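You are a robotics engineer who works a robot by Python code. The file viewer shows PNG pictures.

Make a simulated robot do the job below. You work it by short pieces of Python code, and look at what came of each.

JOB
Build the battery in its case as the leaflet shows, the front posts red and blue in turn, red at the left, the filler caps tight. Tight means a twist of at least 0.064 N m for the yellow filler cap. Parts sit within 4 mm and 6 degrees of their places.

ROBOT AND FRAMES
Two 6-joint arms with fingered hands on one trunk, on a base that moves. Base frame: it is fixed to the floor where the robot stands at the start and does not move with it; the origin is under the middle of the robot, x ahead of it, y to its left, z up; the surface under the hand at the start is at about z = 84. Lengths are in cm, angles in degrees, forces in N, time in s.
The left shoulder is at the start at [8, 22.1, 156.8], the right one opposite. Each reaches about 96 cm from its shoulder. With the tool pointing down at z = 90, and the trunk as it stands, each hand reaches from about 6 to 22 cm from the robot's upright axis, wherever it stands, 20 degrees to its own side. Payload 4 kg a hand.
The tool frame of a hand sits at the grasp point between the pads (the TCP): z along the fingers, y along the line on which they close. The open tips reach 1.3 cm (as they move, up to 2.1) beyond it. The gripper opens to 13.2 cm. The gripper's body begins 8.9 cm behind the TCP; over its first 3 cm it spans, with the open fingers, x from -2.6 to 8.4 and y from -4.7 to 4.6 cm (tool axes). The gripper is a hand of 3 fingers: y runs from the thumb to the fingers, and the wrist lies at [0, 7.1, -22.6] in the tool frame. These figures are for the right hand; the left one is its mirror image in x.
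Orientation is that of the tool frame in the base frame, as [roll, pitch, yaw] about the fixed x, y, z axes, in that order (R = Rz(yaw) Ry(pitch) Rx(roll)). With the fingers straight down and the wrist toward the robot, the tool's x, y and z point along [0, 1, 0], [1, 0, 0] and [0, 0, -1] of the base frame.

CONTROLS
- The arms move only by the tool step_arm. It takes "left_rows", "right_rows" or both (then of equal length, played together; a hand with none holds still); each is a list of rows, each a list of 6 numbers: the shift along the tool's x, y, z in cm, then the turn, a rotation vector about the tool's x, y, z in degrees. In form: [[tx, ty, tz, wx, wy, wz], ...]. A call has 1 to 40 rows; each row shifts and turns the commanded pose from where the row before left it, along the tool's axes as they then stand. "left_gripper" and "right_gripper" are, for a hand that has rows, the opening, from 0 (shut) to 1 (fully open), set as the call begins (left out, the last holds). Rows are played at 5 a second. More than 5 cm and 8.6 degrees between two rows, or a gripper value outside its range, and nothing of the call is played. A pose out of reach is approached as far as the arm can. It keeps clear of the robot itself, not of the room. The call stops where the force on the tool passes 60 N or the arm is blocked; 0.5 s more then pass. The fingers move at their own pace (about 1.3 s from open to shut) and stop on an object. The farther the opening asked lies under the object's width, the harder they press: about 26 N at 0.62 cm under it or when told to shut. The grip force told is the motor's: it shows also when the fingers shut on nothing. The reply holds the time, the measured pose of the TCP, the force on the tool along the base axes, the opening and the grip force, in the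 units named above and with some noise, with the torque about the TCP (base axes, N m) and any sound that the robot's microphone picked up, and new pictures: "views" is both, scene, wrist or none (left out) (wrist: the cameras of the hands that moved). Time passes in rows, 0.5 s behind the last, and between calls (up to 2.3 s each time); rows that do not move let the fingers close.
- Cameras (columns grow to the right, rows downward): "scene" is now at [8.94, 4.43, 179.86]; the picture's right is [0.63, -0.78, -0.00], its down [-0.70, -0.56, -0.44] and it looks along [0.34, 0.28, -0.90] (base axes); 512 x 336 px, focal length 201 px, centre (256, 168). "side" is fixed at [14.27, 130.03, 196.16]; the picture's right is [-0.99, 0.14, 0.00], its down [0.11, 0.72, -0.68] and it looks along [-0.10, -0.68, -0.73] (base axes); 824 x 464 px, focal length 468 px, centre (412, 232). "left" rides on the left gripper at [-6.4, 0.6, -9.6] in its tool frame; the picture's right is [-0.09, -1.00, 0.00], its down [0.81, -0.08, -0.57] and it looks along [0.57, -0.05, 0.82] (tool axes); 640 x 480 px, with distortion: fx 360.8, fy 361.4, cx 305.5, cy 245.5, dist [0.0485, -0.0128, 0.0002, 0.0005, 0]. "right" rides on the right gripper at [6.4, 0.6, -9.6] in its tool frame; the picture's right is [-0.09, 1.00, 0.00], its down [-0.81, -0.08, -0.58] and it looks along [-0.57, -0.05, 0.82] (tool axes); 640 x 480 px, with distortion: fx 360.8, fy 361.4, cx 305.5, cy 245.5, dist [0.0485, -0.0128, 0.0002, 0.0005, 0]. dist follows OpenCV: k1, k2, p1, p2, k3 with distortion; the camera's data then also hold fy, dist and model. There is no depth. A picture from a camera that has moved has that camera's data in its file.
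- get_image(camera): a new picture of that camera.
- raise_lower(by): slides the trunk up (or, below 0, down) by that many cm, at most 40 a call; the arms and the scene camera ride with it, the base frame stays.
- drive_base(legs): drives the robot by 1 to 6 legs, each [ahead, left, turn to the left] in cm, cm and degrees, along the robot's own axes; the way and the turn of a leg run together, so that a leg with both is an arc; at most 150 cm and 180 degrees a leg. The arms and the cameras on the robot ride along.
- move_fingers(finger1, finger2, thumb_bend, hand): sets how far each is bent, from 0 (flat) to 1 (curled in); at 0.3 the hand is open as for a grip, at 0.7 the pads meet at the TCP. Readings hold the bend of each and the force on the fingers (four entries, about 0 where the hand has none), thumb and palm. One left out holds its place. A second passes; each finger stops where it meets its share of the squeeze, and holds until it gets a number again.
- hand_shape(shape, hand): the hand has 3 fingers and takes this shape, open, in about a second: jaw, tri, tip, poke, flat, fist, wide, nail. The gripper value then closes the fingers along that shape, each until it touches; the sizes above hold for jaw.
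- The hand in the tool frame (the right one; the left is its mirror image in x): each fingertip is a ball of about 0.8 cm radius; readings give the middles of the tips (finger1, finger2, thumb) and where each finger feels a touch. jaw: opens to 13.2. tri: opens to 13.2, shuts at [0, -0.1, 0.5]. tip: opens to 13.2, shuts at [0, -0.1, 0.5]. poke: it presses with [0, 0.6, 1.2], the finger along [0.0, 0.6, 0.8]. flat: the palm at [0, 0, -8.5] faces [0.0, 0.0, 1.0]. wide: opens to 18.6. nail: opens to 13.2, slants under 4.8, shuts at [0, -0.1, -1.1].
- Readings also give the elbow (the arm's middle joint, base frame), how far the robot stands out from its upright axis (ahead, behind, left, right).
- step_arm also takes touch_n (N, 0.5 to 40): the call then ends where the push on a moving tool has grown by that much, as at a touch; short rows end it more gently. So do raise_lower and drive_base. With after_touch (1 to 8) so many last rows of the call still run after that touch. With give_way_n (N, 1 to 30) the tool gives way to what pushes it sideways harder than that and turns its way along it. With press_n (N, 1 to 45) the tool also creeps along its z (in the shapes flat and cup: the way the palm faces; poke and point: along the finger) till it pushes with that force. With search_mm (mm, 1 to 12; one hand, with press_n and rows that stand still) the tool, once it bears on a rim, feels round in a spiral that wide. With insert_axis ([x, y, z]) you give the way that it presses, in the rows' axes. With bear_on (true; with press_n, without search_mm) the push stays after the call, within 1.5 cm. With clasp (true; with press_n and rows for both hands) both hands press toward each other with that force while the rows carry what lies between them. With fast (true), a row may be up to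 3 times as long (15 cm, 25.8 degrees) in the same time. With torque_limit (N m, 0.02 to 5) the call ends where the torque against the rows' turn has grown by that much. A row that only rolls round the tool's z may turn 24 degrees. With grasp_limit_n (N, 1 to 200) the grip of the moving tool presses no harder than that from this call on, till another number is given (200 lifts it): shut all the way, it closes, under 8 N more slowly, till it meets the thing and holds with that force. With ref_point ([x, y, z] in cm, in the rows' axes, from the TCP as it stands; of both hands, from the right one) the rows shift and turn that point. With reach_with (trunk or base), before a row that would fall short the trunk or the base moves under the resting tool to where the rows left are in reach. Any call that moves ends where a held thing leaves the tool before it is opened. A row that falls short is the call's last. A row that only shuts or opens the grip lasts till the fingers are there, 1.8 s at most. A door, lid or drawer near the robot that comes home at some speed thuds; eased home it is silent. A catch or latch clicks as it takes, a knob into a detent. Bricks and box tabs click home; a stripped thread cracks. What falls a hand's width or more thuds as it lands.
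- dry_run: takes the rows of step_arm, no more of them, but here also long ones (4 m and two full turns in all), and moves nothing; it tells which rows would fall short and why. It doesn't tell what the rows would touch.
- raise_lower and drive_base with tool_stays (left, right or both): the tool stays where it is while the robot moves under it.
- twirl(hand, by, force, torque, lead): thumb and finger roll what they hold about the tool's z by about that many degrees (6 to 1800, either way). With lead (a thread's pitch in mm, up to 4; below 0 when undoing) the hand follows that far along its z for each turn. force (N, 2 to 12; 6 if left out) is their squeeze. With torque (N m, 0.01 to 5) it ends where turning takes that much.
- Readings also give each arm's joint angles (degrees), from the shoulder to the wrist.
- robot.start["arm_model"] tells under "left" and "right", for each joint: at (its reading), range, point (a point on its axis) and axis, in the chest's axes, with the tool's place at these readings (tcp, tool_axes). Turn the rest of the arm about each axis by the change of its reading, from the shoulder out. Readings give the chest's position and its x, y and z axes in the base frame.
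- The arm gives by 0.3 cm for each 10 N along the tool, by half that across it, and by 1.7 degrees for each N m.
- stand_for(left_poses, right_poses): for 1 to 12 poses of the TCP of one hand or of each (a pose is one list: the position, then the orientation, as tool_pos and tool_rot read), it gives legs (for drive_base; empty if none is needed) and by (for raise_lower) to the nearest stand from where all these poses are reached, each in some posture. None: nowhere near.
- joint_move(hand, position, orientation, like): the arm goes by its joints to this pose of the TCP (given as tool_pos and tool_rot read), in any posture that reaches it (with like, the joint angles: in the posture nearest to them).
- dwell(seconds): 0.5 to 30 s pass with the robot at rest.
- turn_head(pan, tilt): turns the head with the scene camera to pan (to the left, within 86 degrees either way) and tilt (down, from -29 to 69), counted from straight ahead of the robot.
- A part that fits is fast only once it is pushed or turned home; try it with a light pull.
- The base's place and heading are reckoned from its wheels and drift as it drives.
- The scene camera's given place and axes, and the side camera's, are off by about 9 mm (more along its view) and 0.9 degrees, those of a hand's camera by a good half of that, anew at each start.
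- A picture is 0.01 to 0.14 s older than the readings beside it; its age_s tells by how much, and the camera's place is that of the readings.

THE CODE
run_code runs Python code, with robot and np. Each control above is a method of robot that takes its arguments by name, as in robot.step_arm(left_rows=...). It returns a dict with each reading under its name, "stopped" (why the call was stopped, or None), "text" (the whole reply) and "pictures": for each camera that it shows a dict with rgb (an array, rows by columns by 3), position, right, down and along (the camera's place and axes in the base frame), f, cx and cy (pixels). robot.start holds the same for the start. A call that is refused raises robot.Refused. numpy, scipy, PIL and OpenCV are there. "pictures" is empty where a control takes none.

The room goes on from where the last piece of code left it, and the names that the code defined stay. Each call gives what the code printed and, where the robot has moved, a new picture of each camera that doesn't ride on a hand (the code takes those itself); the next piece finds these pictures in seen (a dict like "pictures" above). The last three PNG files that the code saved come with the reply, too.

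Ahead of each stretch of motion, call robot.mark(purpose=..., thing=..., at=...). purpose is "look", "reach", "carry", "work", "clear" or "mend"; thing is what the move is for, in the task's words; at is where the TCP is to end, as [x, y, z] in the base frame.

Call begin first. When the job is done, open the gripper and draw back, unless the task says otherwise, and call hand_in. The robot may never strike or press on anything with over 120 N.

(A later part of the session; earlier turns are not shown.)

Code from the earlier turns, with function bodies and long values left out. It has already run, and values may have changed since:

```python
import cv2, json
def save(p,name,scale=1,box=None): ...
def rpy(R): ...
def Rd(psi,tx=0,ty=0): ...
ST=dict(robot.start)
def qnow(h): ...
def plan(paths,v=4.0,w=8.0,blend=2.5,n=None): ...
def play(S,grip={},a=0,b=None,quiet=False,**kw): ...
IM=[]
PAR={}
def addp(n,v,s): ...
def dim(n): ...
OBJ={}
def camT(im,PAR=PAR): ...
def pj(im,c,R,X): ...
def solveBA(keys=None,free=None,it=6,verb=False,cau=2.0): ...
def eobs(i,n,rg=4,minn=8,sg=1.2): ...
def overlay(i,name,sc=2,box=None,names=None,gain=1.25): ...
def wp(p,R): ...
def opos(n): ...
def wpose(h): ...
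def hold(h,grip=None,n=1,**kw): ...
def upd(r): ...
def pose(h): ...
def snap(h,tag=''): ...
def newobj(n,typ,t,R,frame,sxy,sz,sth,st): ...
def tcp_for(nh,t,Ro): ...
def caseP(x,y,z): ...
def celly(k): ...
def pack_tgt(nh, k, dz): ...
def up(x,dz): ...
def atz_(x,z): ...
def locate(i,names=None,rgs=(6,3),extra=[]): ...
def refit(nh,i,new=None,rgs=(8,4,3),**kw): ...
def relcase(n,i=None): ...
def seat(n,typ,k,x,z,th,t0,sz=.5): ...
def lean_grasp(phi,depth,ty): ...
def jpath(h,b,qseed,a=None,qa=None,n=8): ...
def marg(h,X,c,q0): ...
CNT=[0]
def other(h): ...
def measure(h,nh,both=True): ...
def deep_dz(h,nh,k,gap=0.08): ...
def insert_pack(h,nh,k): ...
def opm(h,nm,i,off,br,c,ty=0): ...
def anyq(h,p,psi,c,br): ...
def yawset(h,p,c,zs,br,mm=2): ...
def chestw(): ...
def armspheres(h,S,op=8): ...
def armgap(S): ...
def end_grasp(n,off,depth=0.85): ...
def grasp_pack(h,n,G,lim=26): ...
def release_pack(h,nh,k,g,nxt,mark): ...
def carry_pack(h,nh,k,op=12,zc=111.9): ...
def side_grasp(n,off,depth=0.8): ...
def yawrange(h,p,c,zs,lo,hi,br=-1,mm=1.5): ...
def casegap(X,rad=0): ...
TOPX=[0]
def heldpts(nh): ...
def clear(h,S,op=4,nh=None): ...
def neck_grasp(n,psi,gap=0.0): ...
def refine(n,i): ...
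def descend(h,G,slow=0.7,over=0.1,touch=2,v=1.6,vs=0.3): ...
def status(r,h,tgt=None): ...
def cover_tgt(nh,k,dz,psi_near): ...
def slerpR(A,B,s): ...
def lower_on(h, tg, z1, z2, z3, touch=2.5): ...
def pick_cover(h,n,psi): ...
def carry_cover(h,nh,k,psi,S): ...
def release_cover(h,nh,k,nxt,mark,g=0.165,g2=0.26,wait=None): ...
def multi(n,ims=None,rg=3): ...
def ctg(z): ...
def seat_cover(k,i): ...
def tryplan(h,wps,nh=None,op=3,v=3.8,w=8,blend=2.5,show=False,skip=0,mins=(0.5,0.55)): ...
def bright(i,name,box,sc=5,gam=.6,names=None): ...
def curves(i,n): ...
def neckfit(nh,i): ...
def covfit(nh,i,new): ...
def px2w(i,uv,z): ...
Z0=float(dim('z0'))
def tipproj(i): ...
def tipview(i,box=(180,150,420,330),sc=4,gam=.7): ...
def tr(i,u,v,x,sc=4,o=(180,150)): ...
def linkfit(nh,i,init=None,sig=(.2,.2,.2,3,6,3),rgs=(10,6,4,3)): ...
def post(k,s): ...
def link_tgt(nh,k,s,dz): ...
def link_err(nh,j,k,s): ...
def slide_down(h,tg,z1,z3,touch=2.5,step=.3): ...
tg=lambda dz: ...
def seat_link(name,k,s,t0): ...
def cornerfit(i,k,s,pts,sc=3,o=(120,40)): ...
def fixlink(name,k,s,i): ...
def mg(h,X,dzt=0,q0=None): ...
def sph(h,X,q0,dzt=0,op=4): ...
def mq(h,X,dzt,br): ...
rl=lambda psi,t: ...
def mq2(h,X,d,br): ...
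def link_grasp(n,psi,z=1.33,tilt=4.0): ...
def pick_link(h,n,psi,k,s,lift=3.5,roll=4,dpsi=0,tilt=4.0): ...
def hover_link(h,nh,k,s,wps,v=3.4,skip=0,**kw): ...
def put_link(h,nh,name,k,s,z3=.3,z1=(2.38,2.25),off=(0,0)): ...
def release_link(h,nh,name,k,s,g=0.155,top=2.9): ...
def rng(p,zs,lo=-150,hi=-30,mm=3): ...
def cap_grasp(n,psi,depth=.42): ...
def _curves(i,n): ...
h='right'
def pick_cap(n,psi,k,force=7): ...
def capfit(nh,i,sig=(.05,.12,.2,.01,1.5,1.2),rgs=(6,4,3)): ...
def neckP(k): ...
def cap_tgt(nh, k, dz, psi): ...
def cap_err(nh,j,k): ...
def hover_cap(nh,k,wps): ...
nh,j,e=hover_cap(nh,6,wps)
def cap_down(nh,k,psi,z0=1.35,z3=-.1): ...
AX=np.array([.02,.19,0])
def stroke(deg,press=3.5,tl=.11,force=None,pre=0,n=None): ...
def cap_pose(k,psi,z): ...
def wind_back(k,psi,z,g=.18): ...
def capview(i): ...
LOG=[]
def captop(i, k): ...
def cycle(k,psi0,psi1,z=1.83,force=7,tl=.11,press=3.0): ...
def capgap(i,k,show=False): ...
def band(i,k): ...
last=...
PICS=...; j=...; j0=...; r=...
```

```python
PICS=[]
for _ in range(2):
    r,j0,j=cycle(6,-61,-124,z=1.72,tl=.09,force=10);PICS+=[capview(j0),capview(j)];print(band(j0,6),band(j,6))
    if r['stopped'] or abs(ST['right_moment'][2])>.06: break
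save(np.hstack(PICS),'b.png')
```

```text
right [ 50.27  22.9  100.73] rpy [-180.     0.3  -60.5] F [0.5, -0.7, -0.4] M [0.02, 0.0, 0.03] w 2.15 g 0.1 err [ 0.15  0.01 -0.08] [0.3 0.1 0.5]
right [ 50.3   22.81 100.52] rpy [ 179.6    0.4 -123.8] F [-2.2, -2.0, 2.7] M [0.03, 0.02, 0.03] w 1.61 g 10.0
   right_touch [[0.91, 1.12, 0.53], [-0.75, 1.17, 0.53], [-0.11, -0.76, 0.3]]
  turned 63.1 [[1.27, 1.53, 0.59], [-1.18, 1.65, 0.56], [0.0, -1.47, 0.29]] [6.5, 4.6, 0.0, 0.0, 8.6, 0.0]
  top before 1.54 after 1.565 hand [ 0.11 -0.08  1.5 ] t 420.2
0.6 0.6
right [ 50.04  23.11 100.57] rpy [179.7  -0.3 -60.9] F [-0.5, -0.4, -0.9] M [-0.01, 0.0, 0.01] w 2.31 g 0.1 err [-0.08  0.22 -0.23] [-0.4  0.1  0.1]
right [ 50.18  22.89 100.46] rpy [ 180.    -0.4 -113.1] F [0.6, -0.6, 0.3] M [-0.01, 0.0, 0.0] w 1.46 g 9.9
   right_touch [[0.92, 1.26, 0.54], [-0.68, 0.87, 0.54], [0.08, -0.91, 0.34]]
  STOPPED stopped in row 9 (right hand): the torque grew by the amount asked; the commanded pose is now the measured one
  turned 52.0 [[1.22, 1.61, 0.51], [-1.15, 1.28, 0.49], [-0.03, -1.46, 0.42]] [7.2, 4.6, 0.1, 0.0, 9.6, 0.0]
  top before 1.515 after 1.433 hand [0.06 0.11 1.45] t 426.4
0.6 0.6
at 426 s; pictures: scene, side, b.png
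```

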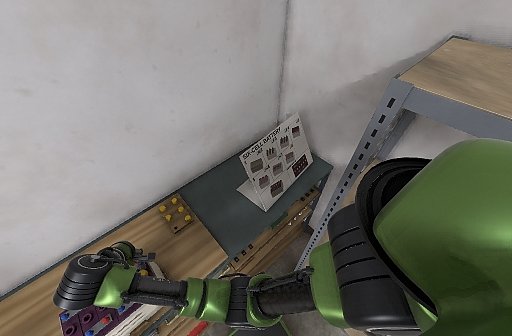

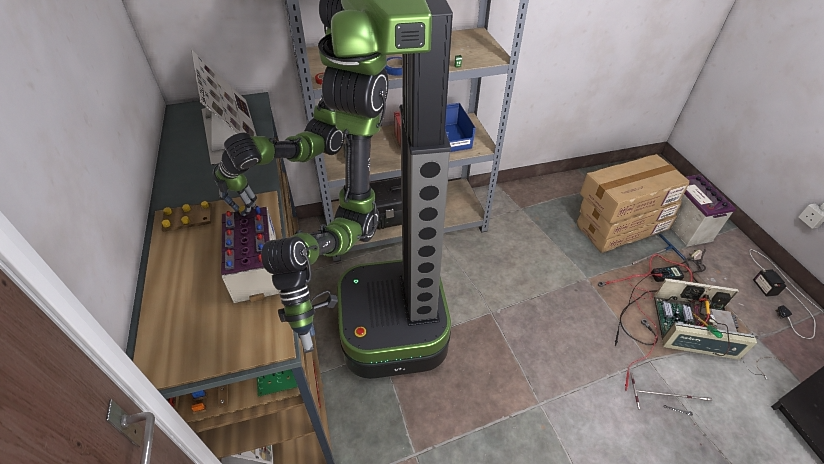

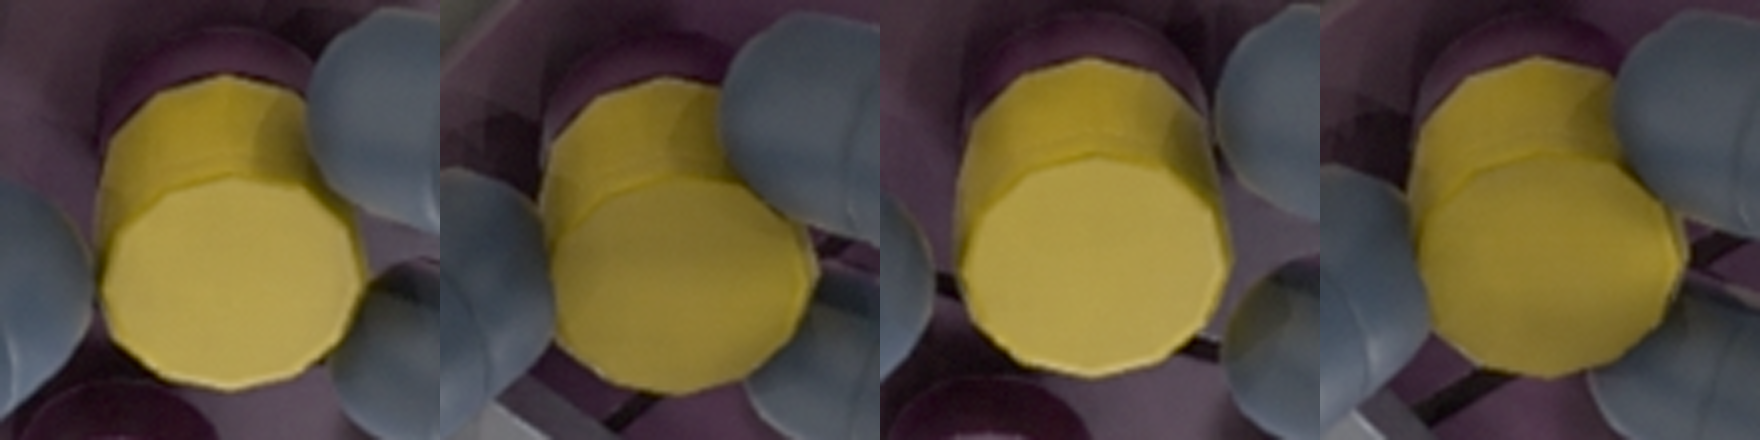

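```python
def phase(i):
    # corner phase of the cap's top outline in the world, degrees modulo 30
    im=IM[i];c,Rc,p,R=camT(im);F=cv2.GaussianBlur(im['rgb'].astype('f'),(0,0),.6);Y=np.minimum(F[...,0],F[...,1])-F[...,2]
    ctr=p+R@AX;out=[]
    for z,a0,a1 in ((neckP(KK)[2]+1.42,145,215),(neckP(KK)[2]+.03,-45,15)):
        an=np.radians(np.arange(a0,a1,1.5));D=R[:,0][None]*np.cos(an)[:,None]+R[:,1][None]*np.sin(an)[:,None];D[:,2]=0;rs=np.arange(.7,1.5,.01);rr=[]
        for d in D:
            uv=pj(im,c,Rc,np.r_[ctr[:2],z]+rs[:,None]*d);v=cv2.remap(Y,uv[None,:,0].astype('f'),uv[None,:,1].astype('f'),cv2.INTER_CUBIC)[0];m=(v[:10].mean()+v[-10:].mean())/2;k=np.argmax(v<m);rr.append(rs[k-1]+.01*(v[k-1]-m)/(v[k-1]-v[k]+1e-9))
        w=np.arctan2(D[:,1],D[:,0]);u=an-an.mean();A=np.c_[np.cos(12*w),np.sin(12*w),np.ones(len(w)),u,u*u];x=np.linalg.lstsq(A,np.array(rr),rcond=None)[0];out.append(x[0]+1j*x[1])
    return [round(float(np.degrees(np.angle(z))/12%30),1) for z in out]
KK=6
print([(m,phase(m)) for m in range(len(IM)-8,len(IM))])
r=stroke(7,press=2,tl=None,n=4);Ms=[ST['right_moment'][2]]
j=snap(h,'nip');locate(j);print(phase(j))
for _ in range(2): r=upd(robot.dwell(seconds=.5));Ms.append(ST['right_moment'][2])
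print(Ms,ST['right_wrist_force'])
```

```text
[(133, [3.2, 26.3]), (134, [21.1, 14.0]), (135, [0.4, 27.9]), (136, [26.7, 24.6]), (137, [1.3, 21.0]), (138, [0.1, 18.6]), (139, [25.0, 23.4]), (140, [10.2, 29.0])]
right [ 50.15  22.84 100.46] rpy [ 180.    -0.2 -120.1] F [-0.1, -1.4, 1.8] M [0.01, 0.05, 0.12] w 1.46 g 9.6
   right_touch [[0.79, 1.16, 0.45], [-0.68, 0.89, 0.53], [0.11, -0.9, 0.42]]
  turned 6.8 [[1.22, 1.61, 0.51], [-1.18, 1.44, 0.47], [-0.03, -1.46, 0.42]] [8.7, 4.1, 0.0, 0.0, 10.5, 0.0]
[3.9, 25.5]
[0.12, 0.14, 0.14] [-0.6, -1.0, 1.9]
at 429 s; pictures: scene, side
```

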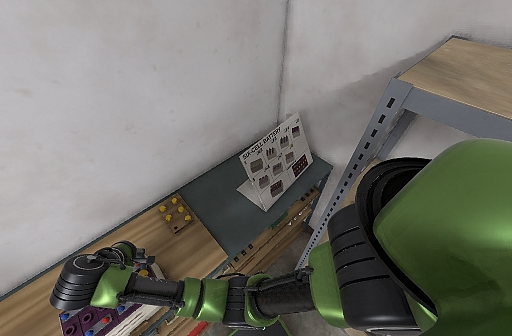

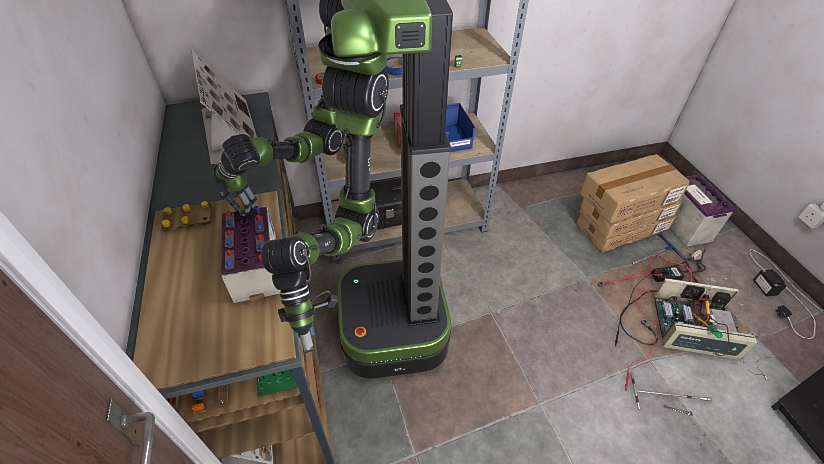

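```python
print([l for l in ST['text'].split('\n') if not l.startswith(('left','right'))])
def done_cap(nh,k):
    robot.mark(purpose='clear',thing='filler cap on cell %d'%k,at=list(np.round(pose(h)[0]+[0,0,3],1)))
    P=wpose(h);r=play({h:[wp(*up(P,z)) for z in (0,.3,1.0,2.0,3.0)]},{h:.19},quiet=True);status(r,h)
    OBJ[nh]['t1']=min(OBJ[nh].get('t1',9999),len(IM));nm='Y%d'%k
    newobj(nm,'cap',neckP(k)-[0,0,dim('yt')-dim('yh')],np.eye(3),'world',.1,.15,.01,.5);OBJ[nm]['t0']=len(IM);OBJ['V%d'%k]['neck']=False
    i=snap(h,'capped');locate(i,[n for n in OBJ if n!=nm]);print('top over neck',captop(i,k));return i
def reach_cap(n,psi,k):
    G=cap_grasp(n,psi,depth=.52);P0=wpose(h)
    mid=np.array([57.,P0[0][1]*.65+G[0][1]*.35,103.8])
    wr=[(mid,slerpR(P0[1],G[1],.5)),(G[0]+[-1.2,.8,7],G[1]),up(G,2.4)]
    S,c=tryplan(h,wr,op=3,v=4,blend=3.5,mins=(.4,0))
    robot.mark(purpose='reach',thing='filler cap for cell %d'%k,at=list(np.round(wp(*G)[0],1)))
    r=play(S,{h:0.23},quiet=True);status(r,h,wr[-1])
    i=snap(h,'over'+n);locate(i,rgs=(10,6,3));refine(n,i);print(wpose(h)[0],opos(n)[0]);return i
OBJ[nh]['t1']=119
i=done_cap(nh,6);bright(i,'a.png',(120,40,520,340),sc=2.5,gam=.8)
TOPX[0]=3.4
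i=reach_cap('c2',-86,5);overlay(i,'b.png',2)
```

```text
['t: 428.7', 'trunk travel left (down, up): [-67.8, 16.2]', 'robot x, y, heading: [4.8, 9.73, 0.6]', 'stands out: [50.8, 29.0, 66.3, 32.0]', 'chest position: [5.13, 9.92, 142.53]', 'chest axes: [[1.0, 0.0076, -0.0013], [-0.0076, 1.0, -0.0014], [0.0013, 0.0014, 1.0]]', 'head pan, tilt: [-34.9, 48.0]']
right [ 50.14  22.91 103.45] rpy [ 179.9   -0.3 -120.1] F [-0.5, -0.1, 1.5] M [-0.04, -0.01, 0.02] w 2.39 g 0.1
top over neck 1.248
10 rows margin 6.4 wall 7.2 q [ -23.   31.   65.  -14.  -59. -157.] case gap (hand, part) 1.5 None arms 20.3 22.8
right [72.87 11.03 90.03] rpy [180.    0.1 -86.1] F [0.6, 0.2, -0.1] M [0.01, 0.04, 0.0] w 2.96 g 0.0 err [-0.09 -0.01 -0.01] [ 0.1  0.  -0.1]
Oc2 [72.74 11.03 -0.   -0.   -0.    0.  ] +- [0.01 0.01 0.   0.   0.01 0.01]
I143 [ 0.01 -0.1  -0.03  0.    0.01 -0.04] +- [0.01 0.01 0.02 0.07 0.07 0.04]
[72.87 10.93 90.  ] [72.74 11.03 85.22]
at 434 s; pictures: scene, side, a.png, b.png
```

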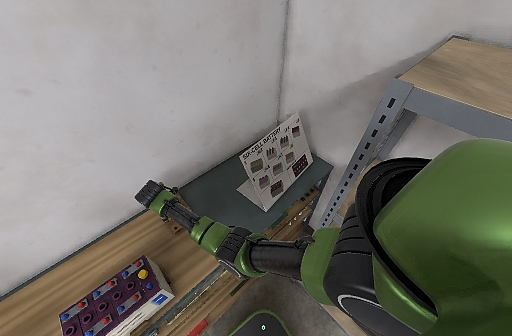

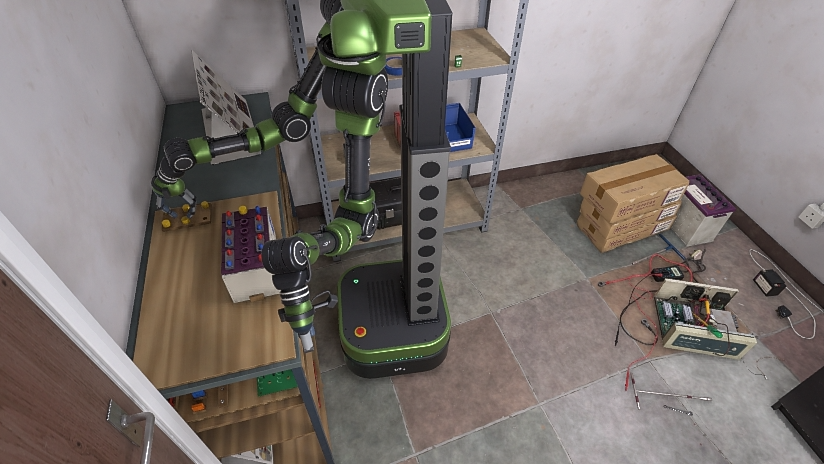

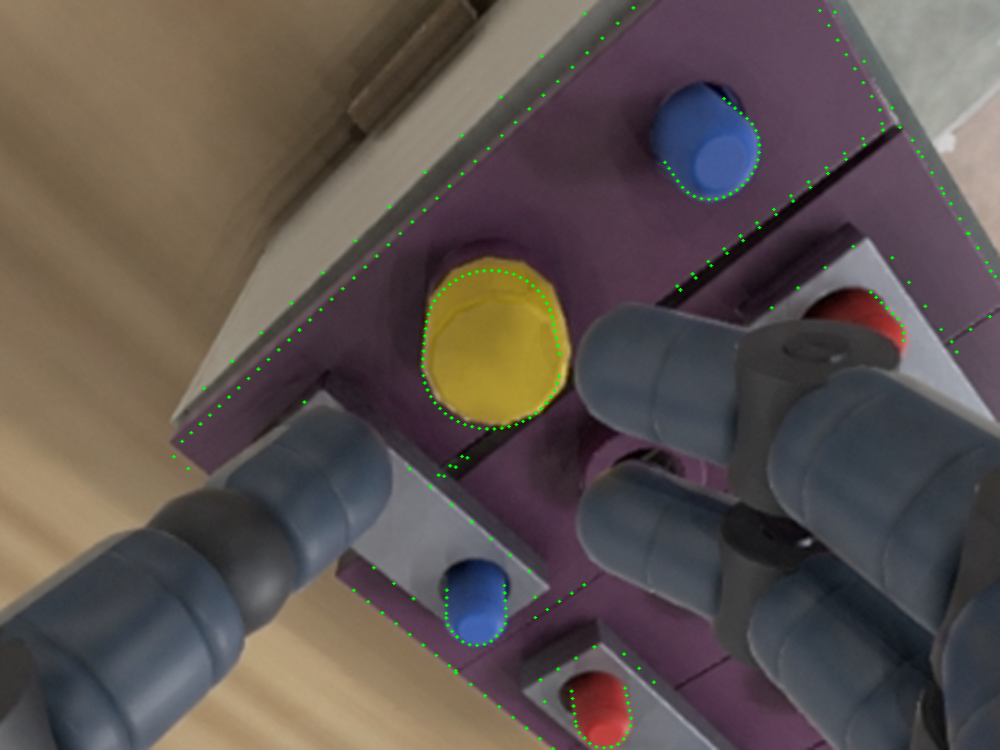

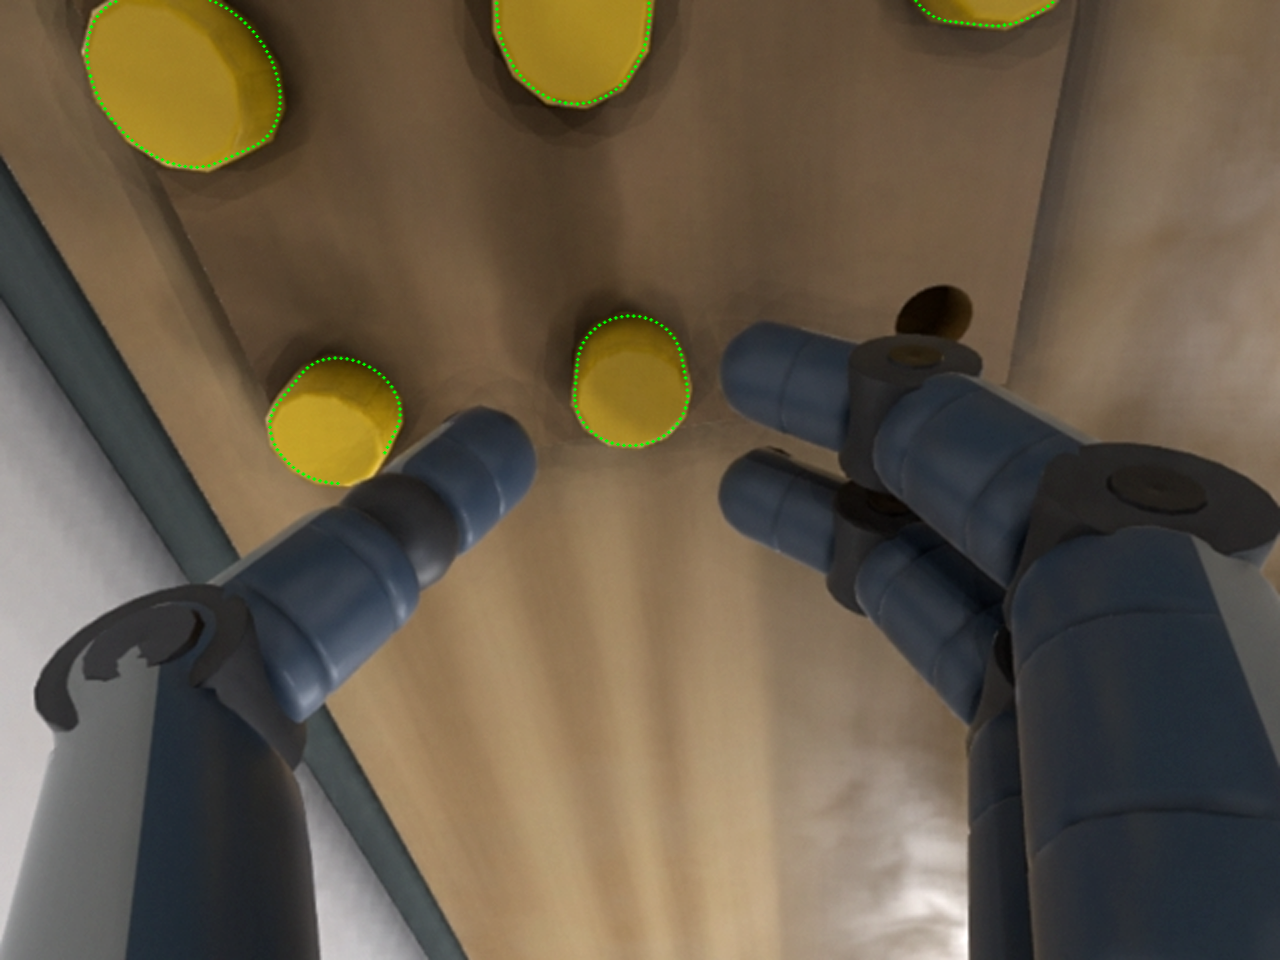

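```python
for uv in [(0,149),(100,322),(187,475)]: X=px2w(i,uv,84.1);print('wall',np.round(X,2),round(88-.14*X[1],2))
def capy(nh,j):
    # y of the cap's axis in the hand from the outline; x, z and tilt stay as gripped
    v=PAR['O'+nh].copy();return linkfit(nh,j,v,(.002,.15,.002,.002,.01,.01),(6,4,3))
def pick_cap(n,psi,k,force=7):
    G=cap_grasp(n,psi,depth=.55)
    r=play({h:plan({h:[wp(*G)]},v=.9)[h]},quiet=True,touch_n=2.5);status(r,h,G)
    if abs(wpose(h)[0][2]-G[0][2])>.35: raise Exception('not down')
    r=hold(h,0.0,grasp_limit_n=force);print(ST[h+'_fingertips'],ST[h+'_finger forces'])
    if ST[h+'_grip_force']<force*.6 or ST[h+'_width']<.8: raise Exception('no grip')
    OBJ[n]['t1']=len(IM);nh=n+'h';j=snap(h,'held'+n)
    try: locate(j)
    except Exception as e: print('no locate')
    P=wpose(h);print('tcp',np.round(P[0],2))
    newobj(nh,'cap',np.array([0.02,-.18,Z0-P[0][2]]),np.eye(3),'tool',.2,.2,.01,2);OBJ[nh].update(t0=j,h=h,ref=j)
    robot.mark(purpose='carry',thing='filler cap for cell %d'%k,at=list(np.round(wp(neckP(k)+[0,0,2],np.eye(3))[0],1)))
    return capy(nh,j),j
def carry_cap(nh,k,psi):
    T=cap_tgt(nh,k,1.6,psi);P0=wpose(h)
    wps=[up(P0,2.2),(P0[0]+[-1.8,1.2,7.5],slerpR(P0[1],T[1],.12)),(np.array([58,P0[0][1]*.42+T[0][1]*.58,104.6]),slerpR(P0[1],T[1],.5)),(T[0]+[.8,-.3,2.0],T[1]),T]
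    TOPX[0]=3.4;S,c=tryplan(h,wps[:-1],nh,op=1.6,v=3.8,w=7.5,blend=2.5,mins=(.5,.3));TOPX[0]=1.7
    S,c=tryplan(h,wps,nh,op=1.6,v=3.8,w=7.5,blend=2.5,mins=(.3,.2));TOPX[0]=3.4
    S[h]=[wp(*up(P0,.35))]+S[h]
    r=play(S,quiet=True);status(r,h,wps[-1])
    j=snap(h,'held');nh=capy(nh,j);locate(j);e=cap_err(nh,j,k);bright(j,'a.png',(200,130,420,320),sc=4,gam=.6);return nh,j,e
nh,j=pick_cap('c2',-86,5);bright(j,'b.png',(200,130,420,320),sc=4,gam=.7,names=[nh])
nh,j,e=carry_cap(nh,5,-59)
```

```text
wall [86.42 10.15 84.1 ] 86.58
wall [85.89 20.96 84.1 ] 85.07
wall [84.68 40.84 84.1 ] 82.28
right [73.06 11.18 87.73] rpy [180.    0.1 -86.1] F [0.2, -0.1, 0.1] M [0.01, 0.0, -0.03] w 2.96 g 0.1 err [0.12 0.13 0.11] [ 0.1  0.  -0.1]
right [73.11 11.19 87.7 ] rpy [180.    0.1 -86.2] F [1.0, 0.0, 0.7] M [-0.02, 0.02, 0.0] w 1.49 g 6.4
   right_mean force [0.06, 0.12, 0.24]
   right_touch [[0.77, 1.25, 0.51], [-0.7, 1.3, 0.51], [0.17, -0.84, 0.41]]
[[1.2, 1.73, 0.45], [-1.21, 1.6, 0.49], [0.06, -1.53, 0.35]] [3.7, 2.6, 0.0, 0.0, 6.5, 0.0]
tcp [73.02 11.06 87.64]
Oc2h_37 [ 0.02 -0.33 -2.42  0.    0.   -0.  ] +- [0.   0.01 0.   0.   0.01 0.01]
res 0.65 49
12 rows margin 6.0 wall 7.4 q [ -48.   22.  106.  -11.  -89. -166.] case gap (hand, part) 2.0 1.1 arms 21.2 22.7
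12 rows margin 6.5 wall 7.4 q [ -49.   20.  105.  -12.  -86. -165.] case gap (hand, part) 1.8 0.8 arms 20.8 22.7
right [ 49.48  27.26 101.89] rpy [179.9  -0.2 -58.9] F [0.7, -0.9, 0.4] M [0.02, 0.0, 0.01] w 1.52 g 6.4 err [-0.09  0.2  -0.29] [-0.2  0.   0.1]
   right_touch [[0.84, 1.12, 0.5], [-0.7, 1.12, 0.52], [0.11, -0.84, 0.39]]
Oc2h_38 [ 0.02 -0.3  -2.42  0.    0.   -0.  ] +- [0.   0.01 0.   0.   0.01 0.01]
res 0.9 43
stem end - neck [0.06 0.09 0.32] axis [0. 0. 1.]
at 439 s; pictures: scene, side, b.png, a.png
```

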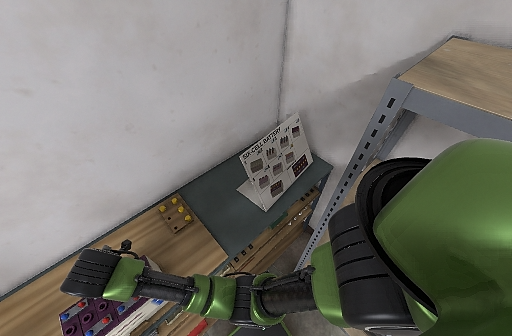

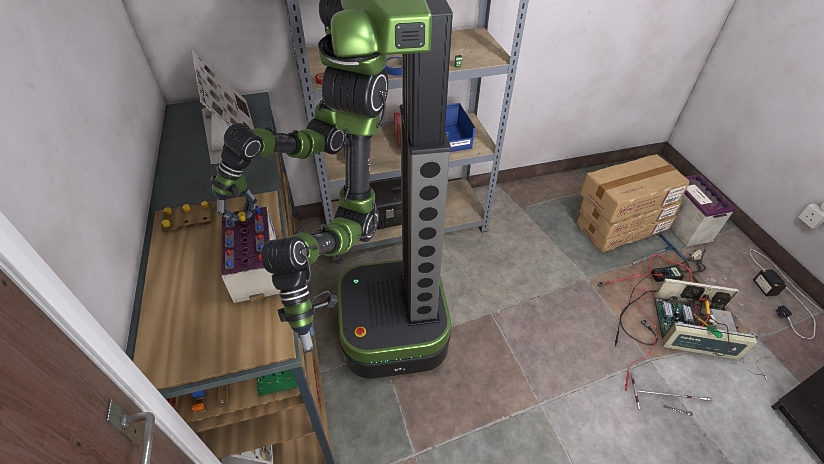

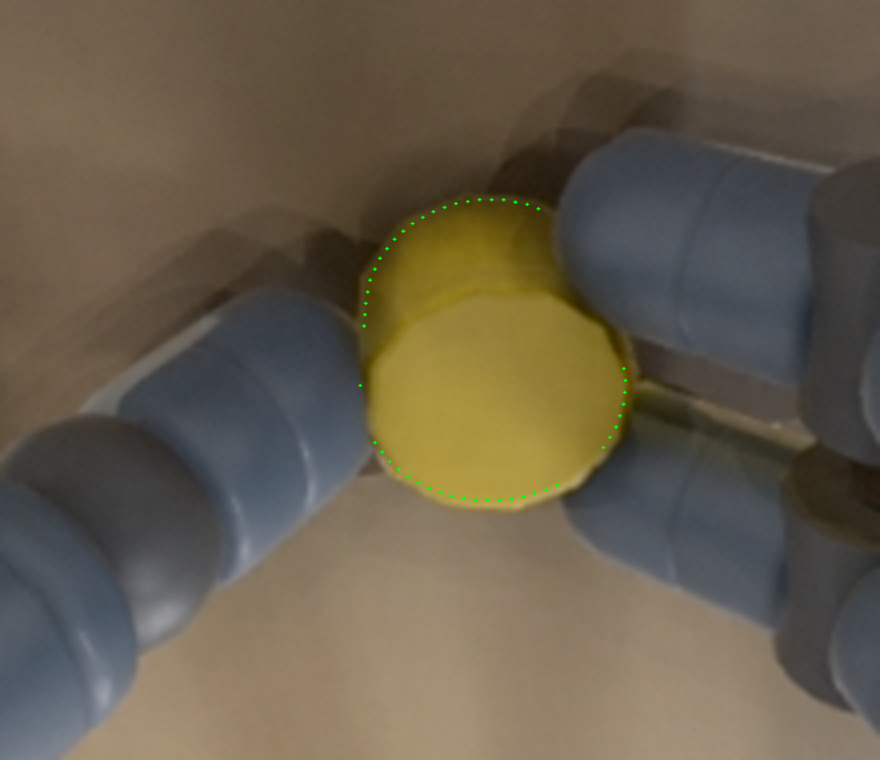

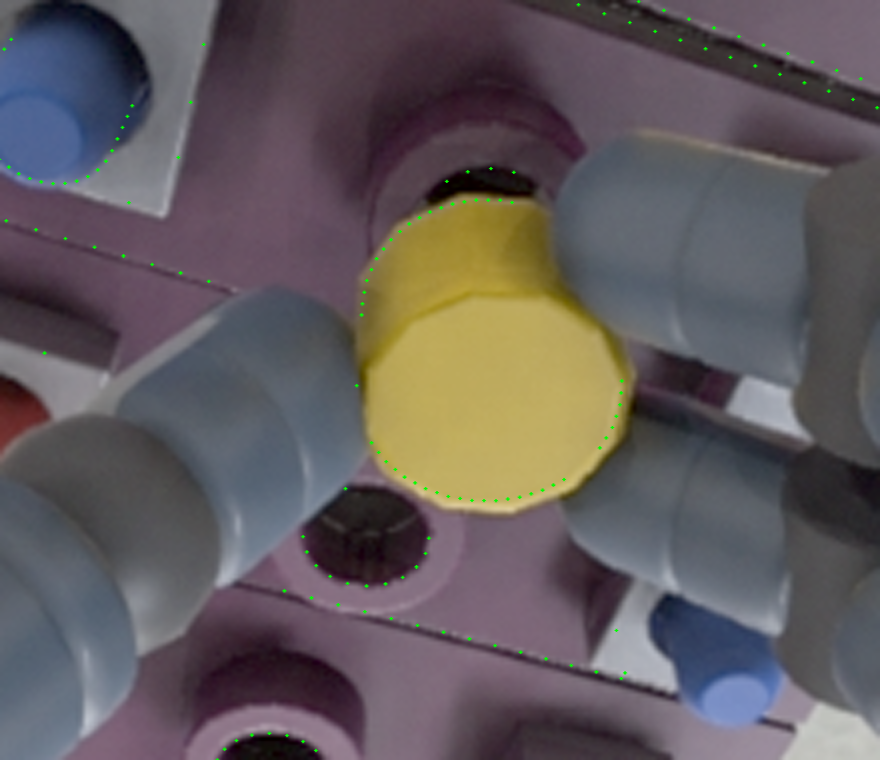

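```python
def capy(nh,j):
    CNT[0]+=1;new=nh.split('h')[0]+'h_%d'%CNT[0];o=OBJ[nh];OBJ[new]=dict(o,t0=j,ref=j);OBJ[new].pop('t1',None);o['t1']=j
    addp('O'+new,PAR['O'+nh].copy(),[.002,.15,.002,.002,.01,.01])
    for rg in (6,4):
        if eobs(j,new,rg)>=8: solveBA([('e',j,new)],['O'+new],it=3,cau=30)
    PAR['O'+new][1]-=.02;print('cap in hand',np.round(PAR['O'+new][:3],2));return new
nh=capy(nh,j);e=cap_err(nh,j,5)
def set_cap(nh,k,psi0,psi1,e):
    global AX,KK
    KK=k;j,e=cap_down(nh,k,psi0,z0=min(1.35,e[2]+1.045-.05))
    if e[2]+1.045>.65: bright(j,'a.png',(200,130,420,320),sc=4,gam=.6);raise Exception('stem not in')
    robot.mark(purpose='work',thing='filler cap on cell %d'%k,at=list(np.round(pose(h)[0],1)))
    AX=np.array([.02,-PAR['O'+nh][1],0]);r=stroke(psi0-psi1,pre=1,press=3.5,tl=.1);AX=np.array([.02,.19,0]);OBJ[nh]['t1']=len(IM)
    j2=snap(h,'turn');locate(j2);print('band',band(j,k),band(j2,k),'top',captop(j,k),captop(j2,k));save(np.hstack([capview(j),capview(j2)]),'a.png');return r
r=set_cap(nh,5,-59,-125,e)
```

```text
cap in hand [ 0.02 -0.35 -2.42]
stem end - neck [0.02 0.08 0.32] axis [0. 0. 1.]
right [ 49.45  27.04 100.83] rpy [-179.6    0.1  -58.9] F [-0.2, -0.9, 1.1] M [-0.04, 0.03, -0.01] w 1.53 g 6.4 err [-0.12 -0.03  0.26] [ 0.3 -0.2  0.1]
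   right_touch [[0.82, 1.09, 0.51], [-0.69, 1.05, 0.5], [0.1, -0.84, 0.36]]
[4.9, 2.8, 0.0, 0.0, 6.8, 0.0]
stem end - neck [-0.07 -0.04 -0.72] axis [-0.01 -0.    1.  ]
gap under head 0.32
right [ 49.46  26.73 100.78] rpy [-180.     0.6 -124.9] F [0.0, 0.6, 3.6] M [-0.02, -0.01, 0.0] w 1.58 g 7.1
   right_touch [[0.82, 1.16, 0.48], [-0.72, 1.02, 0.33], [0.08, -0.91, 0.4]]
  turned 66.0 [[1.22, 1.6, 0.52], [-1.24, 1.45, 0.32], [0.06, -1.53, 0.35]] [5.3, 3.2, 0.0, 0.0, 7.1, 0.0]
band 0.61 0.54 top 1.84 1.657
at 444 s; pictures: scene, side, a.png
```

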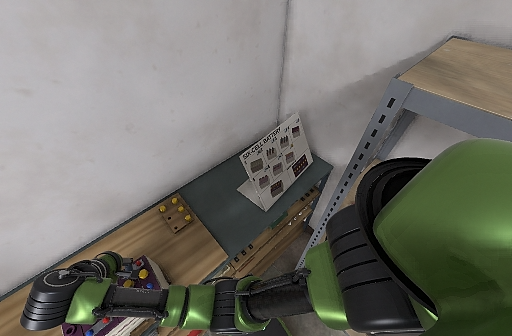

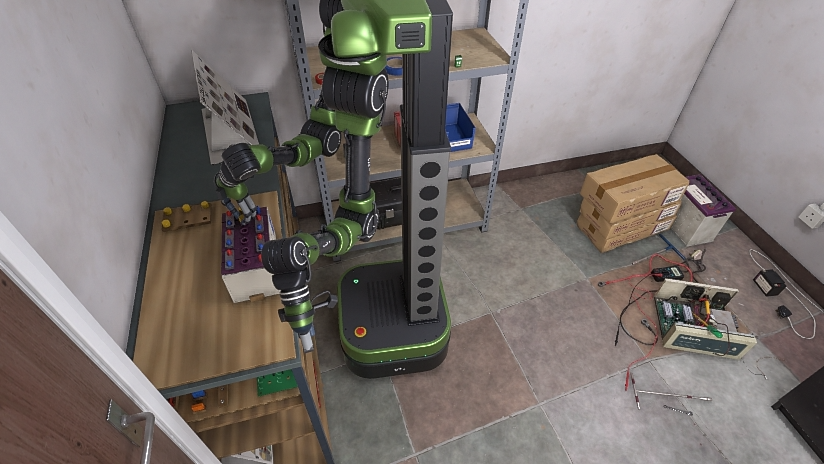

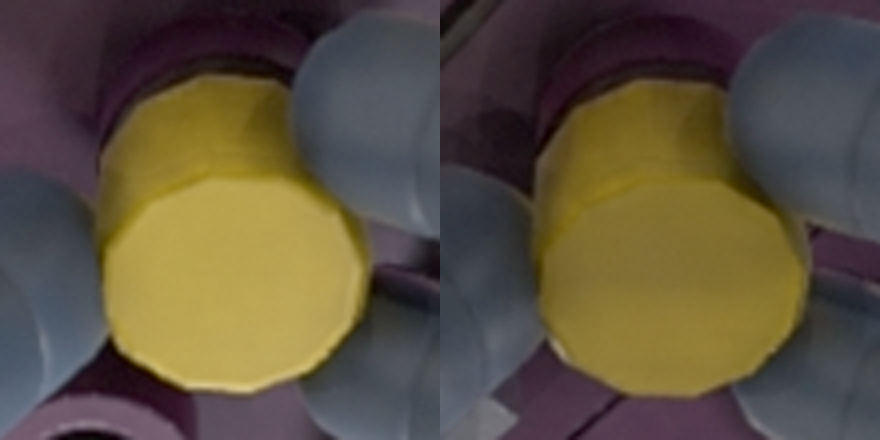

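```python
def screw(k,psi0,psi1,nmax,n0=0):
    tot=0
    for c in range(n0,n0+nmax):
        z=1.95-.022*c
        P=wpose(h);a=rpy(P[1])[2];n=int(np.ceil(abs(psi0-a)/8.45));e=P[0]-cap_pose(k,a,z)[0]
        S=[P]+[(cap_pose(k,a+(psi0-a)*s,z)[0]+e*max(0,1-2*s),slerpR(P[1],Rd(psi0),s)) for s in np.arange(1,n+1)/n]
        r=play({h:[wp(*x) for x in S]},{h:.187},quiet=True)
        if r['stopped']: print('STOP on the way back',r['stopped']);return None
        wb=(ST[h+'_width'],max(ST[h+'_finger forces']));j0=snap(h,'back');a=rpy(wpose(h)[1])[2]
        n=int(np.ceil((a-psi1)/8.5))
        r=upd(robot.step_arm(right_rows=[[0]*6]+[[0,0,0,0,0,(a-psi1)/n]]*n,ref_point=list(AX),right_gripper=0.0,grasp_limit_n=10,press_n=3,torque_limit=.09))
        j=snap(h,'turn');locate(j,rgs=(4,));b=rpy(wpose(h)[1])[2];tot+=a-b;LOG.append((k,j0,j))
        extra={x:r[x] for x in r if x not in robot.start and not x.startswith(('left','right','stopped'))}
        print(c,'open',wb,'turned',round(a-b),'F',ST[h+'_wrist_force'],'Mz',ST[h+'_moment'][2],'w',ST[h+'_width'],ST[h+'_grip_force'],'band',band(j,k),'hand',np.round(wpose(h)[0]-cap_pose(k,b,0)[0],2),'t',ST['t'],extra,(r['stopped'] or '')[:60])
        if r['stopped'] or ST[h+'_moment'][2]>.075: break
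    print('sum',round(tot));save(np.hstack([capview(j0),capview(j)]),'a.png');return r
r=screw(5,-59,-125,5)
```

```text
0 open (2.42, 0.1) turned 66 F [-0.9, -1.9, 2.2] Mz 0.01 w 1.65 9.9 band 0.52 hand [ 0.06 -0.05  1.72] t 450.0 {} 
1 open (2.51, 0.1) turned 65 F [-0.6, -0.7, 2.4] Mz 0.03 w 1.63 10.2 band 0.48 hand [0.   0.1  1.67] t 456.2 {} 
2 open (2.41, 0.1) turned 65 F [-1.0, -0.3, 2.5] Mz -0.02 w 1.64 10.4 band 0.44 hand [ 0.05 -0.04  1.59] t 462.8 {} 
3 open (2.39, 0.1) turned 66 F [1.7, -2.8, 3.4] Mz 0.01 w 1.41 9.6 band 0.42 hand [0.   0.05 1.66] t 469.1 {} 
4 open (2.43, 0.2) turned 66 F [-0.2, -2.6, 2.2] Mz 0.0 w 1.59 9.7 band 0.36 hand [ 0.07 -0.02  1.63] t 475.6 {} 
sum 328
at 476 s; pictures: scene, side, a.png
```

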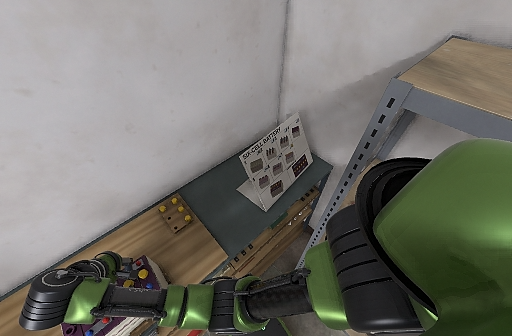

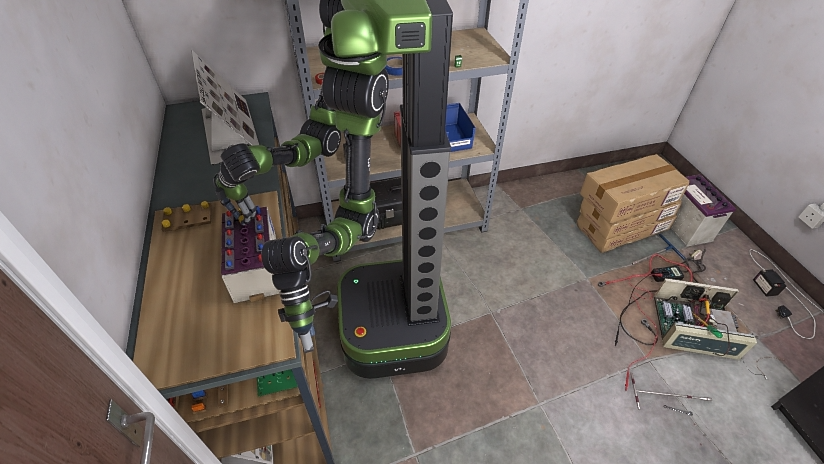

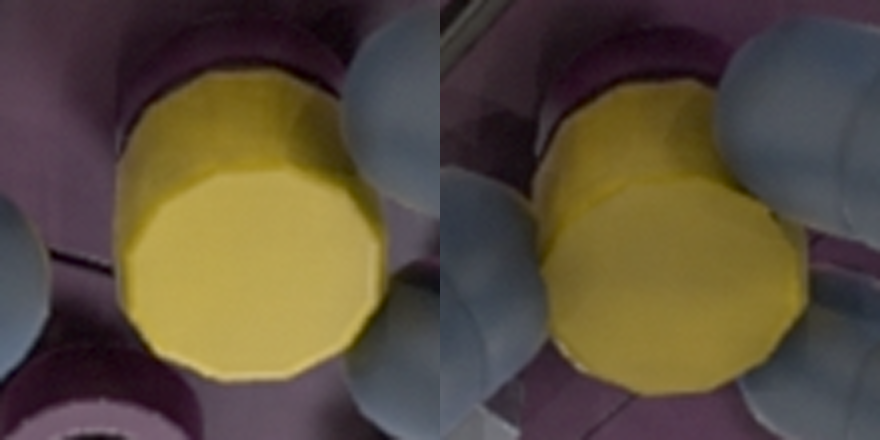

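```python
Eb=[]
for k,j0,j in LOG:
    if 'I%d'%j0 not in PAR: locate(j0,rgs=(5,3))
    _,_,p,R=camT(IM[j0]);e=p-cap_pose(k,rpy(R)[2],0)[0];Eb.append(e);print(k,j0,np.round(e,2),np.round(R.T@(neckP(k)-p),2),np.round(rpy(R),1))
print(np.mean(Eb,0))
```

```text
6 123 [0.11 0.09 1.81] [0.04 0.33 1.81] [179.8  -0.3 -60.9]
6 125 [0.15 0.06 1.69] [-0.01  0.35  1.69] [-179.8   -0.2  -61.2]
6 127 [0.12 0.16 1.65] [0.09 0.37 1.65] [179.9  -0.5 -61.7]
6 129 [0.07 0.03 1.77] [0.02 0.27 1.77] [-179.8    0.4  -61.1]
6 131 [0.01 0.09 1.82] [0.09 0.25 1.82] [-179.7    0.   -60.8]
6 133 [0.12 0.01 1.65] [-0.04  0.3   1.65] [179.9  -0.4 -61. ]
6 135 [ 0.11 -0.07  1.6 ] [-0.1   0.26  1.6 ] [-179.9   -0.1  -61.1]
6 137 [0.19 0.01 1.64] [-0.06  0.35  1.64] [-180.     0.4  -60.6]
6 139 [-0.03  0.15  1.52] [0.15 0.23 1.52] [179.7  -0.3 -61. ]
5 148 [ 0.12 -0.    1.95] [-0.06  0.28  1.95] [179.6  -0.6 -59.4]
5 150 [0.05 0.07 1.78] [0.05 0.26 1.78] [179.8  -0.1 -59.1]
5 152 [0.05 0.02 1.81] [0.01 0.26 1.81] [-179.7   -0.   -59.1]
5 154 [0.01 0.06 1.79] [0.06 0.23 1.79] [-179.8   -0.2  -59.3]
5 156 [0.16 0.07 1.76] [0.01 0.37 1.76] [180.    0.2 -58.9]
[0.09 0.05 1.73]
at 476 s; pictures: none, as the robot has not moved
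```

```python
BIAS=np.array([.08,.04,0])
def screw(k,psi0,psi1,nmax,n0=0):
    tot=0
    for c in range(n0,n0+nmax):
        z=max(1.95-.022*c,1.7)
        P=wpose(h);a=rpy(P[1])[2];n=int(np.ceil(abs(psi0-a)/8.45));e=P[0]-cap_pose(k,a,z)[0]
        S=[P]+[(cap_pose(k,a+(psi0-a)*s,z)[0]+e*max(0,1-2*s)-BIAS*s,slerpR(P[1],Rd(psi0),s)) for s in np.arange(1,n+1)/n]
        r=play({h:[wp(*x) for x in S]},{h:.187},quiet=True)
        if r['stopped']: print('STOP on the way back',r['stopped']);return None
        wb=(ST[h+'_width'],max(ST[h+'_finger forces']));j0=snap(h,'back');a=rpy(wpose(h)[1])[2]
        n=int(np.ceil((a-psi1)/8.5))
        r=upd(robot.step_arm(right_rows=[[0]*6]+[[0,0,0,0,0,(a-psi1)/n]]*n,ref_point=list(AX),right_gripper=0.0,grasp_limit_n=10,press_n=3,torque_limit=.09))
        j=snap(h,'turn');locate(j,rgs=(4,));b=rpy(wpose(h)[1])[2];tot+=a-b;LOG.append((k,j0,j))
        extra={x:r[x] for x in r if x not in robot.start and not x.startswith(('left','right','stopped'))}
        print(c,'open',wb,'turned',round(a-b),'F',ST[h+'_wrist_force'],'Mz',ST[h+'_moment'][2],'w',ST[h+'_width'],ST[h+'_grip_force'],'band',band(j,k),'hand',np.round(wpose(h)[0]-cap_pose(k,b,0)[0],2),'t',ST['t'],extra,(r['stopped'] or '')[:60])
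        if r['stopped'] or ST[h+'_moment'][2]>.075: break
    print('sum',round(tot));save(np.hstack([capview(j0),capview(j)]),'a.png');return r
r=screw(5,-59,-125,8,5)
```

```text
5 open (2.52, 0.1) turned 66 F [1.3, -1.8, 1.3] Mz 0.02 w 1.61 9.8 band 0.31 hand [-0.03  0.03  1.56] t 482.2 {} 
6 open (2.48, 0.1) turned 66 F [-0.2, -2.5, 2.8] Mz 0.01 w 1.62 9.7 band 0.36 hand [-0.14 -0.02  1.53] t 488.6 {} 
7 open (2.44, 0.1) turned 66 F [-0.6, 0.4, 3.2] Mz -0.01 w 1.61 9.8 band 0.27 hand [-0.05 -0.13  1.53] t 495.1 {} 
8 open (2.39, 0.1) turned 66 F [-0.7, -1.1, 3.1] Mz 0.0 w 1.5 9.9 band 0.29 hand [-0.05 -0.04  1.53] t 501.4 {} 
9 open (2.53, 0.1) turned 66 F [0.4, 0.6, 2.5] Mz 0.08 w 1.53 10.5 band 0.6 hand [-0.07 -0.02  1.5 ] t 508.1 {} 
sum 330
at 508 s; pictures: scene, side, a.png
```

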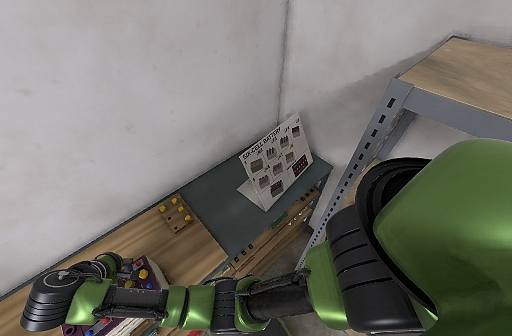

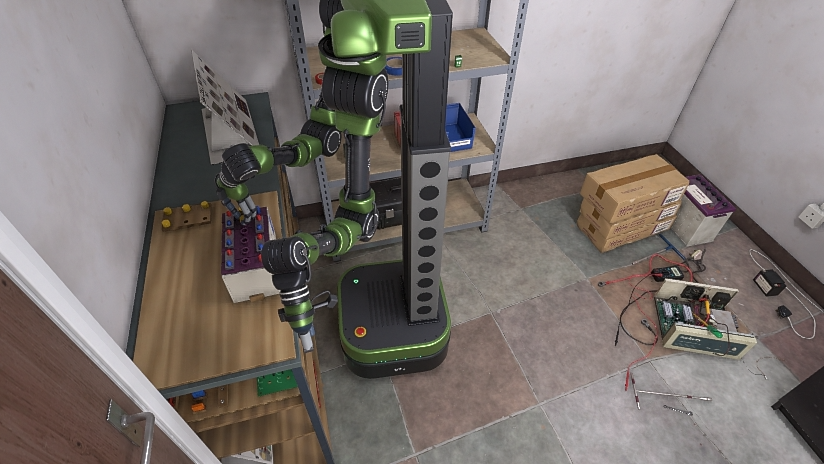

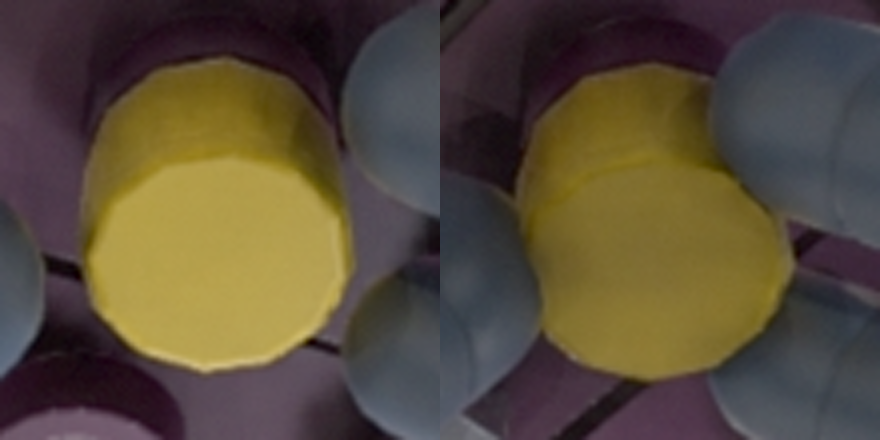

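```python
def nip(deg,nread=2):
    r=stroke(deg,press=2,tl=None,n=max(2,int(np.ceil(deg/1.8))));Ms=[ST['right_moment'][2]]
    for _ in range(nread): r=upd(robot.dwell(seconds=.5));Ms.append(ST['right_moment'][2])
    print('torque',Ms,round(np.mean(Ms),3),ST['right_wrist_force']);return np.mean(Ms)
print(qnow(h));m=nip(2.5);print(qnow(h))
```

```text
[ -54.5   26.7   91.   -43.1 -110.5 -108.3]
right [ 49.41  26.81 100.57] rpy [-179.9    0.1 -127.7] F [-0.3, -1.2, 2.0] M [0.01, 0.05, 0.07] w 1.53 g 9.2
   right_touch [[0.84, 1.0, 0.49], [-0.71, 0.83, 0.48], [0.15, -1.01, 0.26]]
  turned 2.9 [[1.22, 1.51, 0.53], [-1.19, 1.31, 0.53], [0.03, -1.6, 0.27]] [8.3, 4.0, 0.0, 0.0, 10.4, 0.0]
torque [0.07, 0.11, 0.08] 0.087 [-1.3, -1.1, 1.9]
[ -54.6   27.4   89.8  -44.  -112.  -106.3]
at 510 s; pictures: scene, side
```

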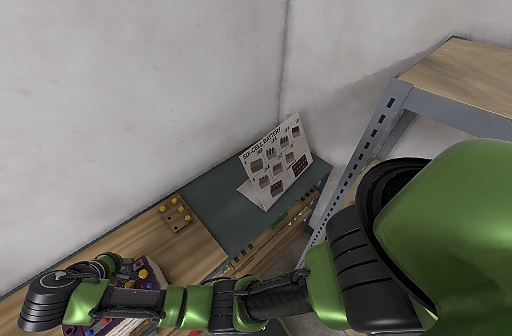

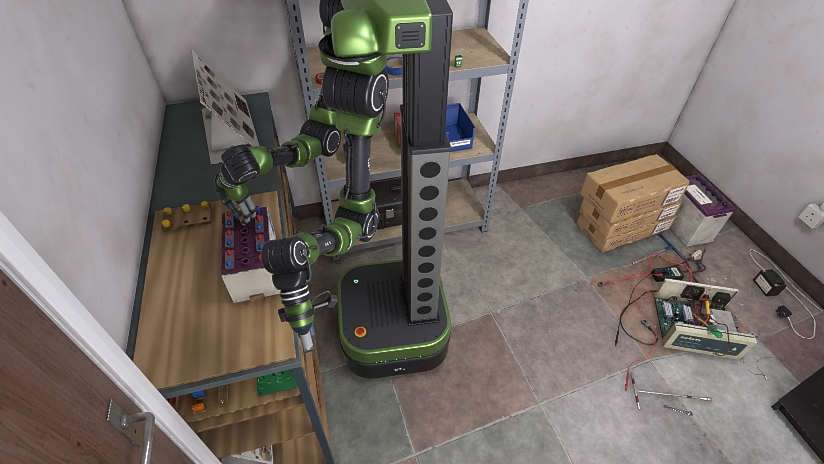

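```python
m=nip(3.5);print(qnow(h))
```

```text
right [ 49.35  26.86 100.56] rpy [-179.9   -0.  -131. ] F [0.1, 0.8, 3.5] M [0.01, 0.02, 0.13] w 1.53 g 10.0
   right_touch [[0.82, 0.94, 0.46], [-0.75, 0.96, 0.49], [0.12, -1.03, 0.36]]
  turned 3.3 [[1.22, 1.51, 0.53], [-1.19, 1.31, 0.53], [0.03, -1.6, 0.27]] [8.1, 4.5, 0.0, 0.1, 10.3, 0.0]
torque [0.13, 0.08, 0.06] 0.09 [0.5, 1.5, 2.3]
[ -54.5   27.9   88.9  -44.4 -113.9 -103.8]
at 512 s; pictures: scene, side
```

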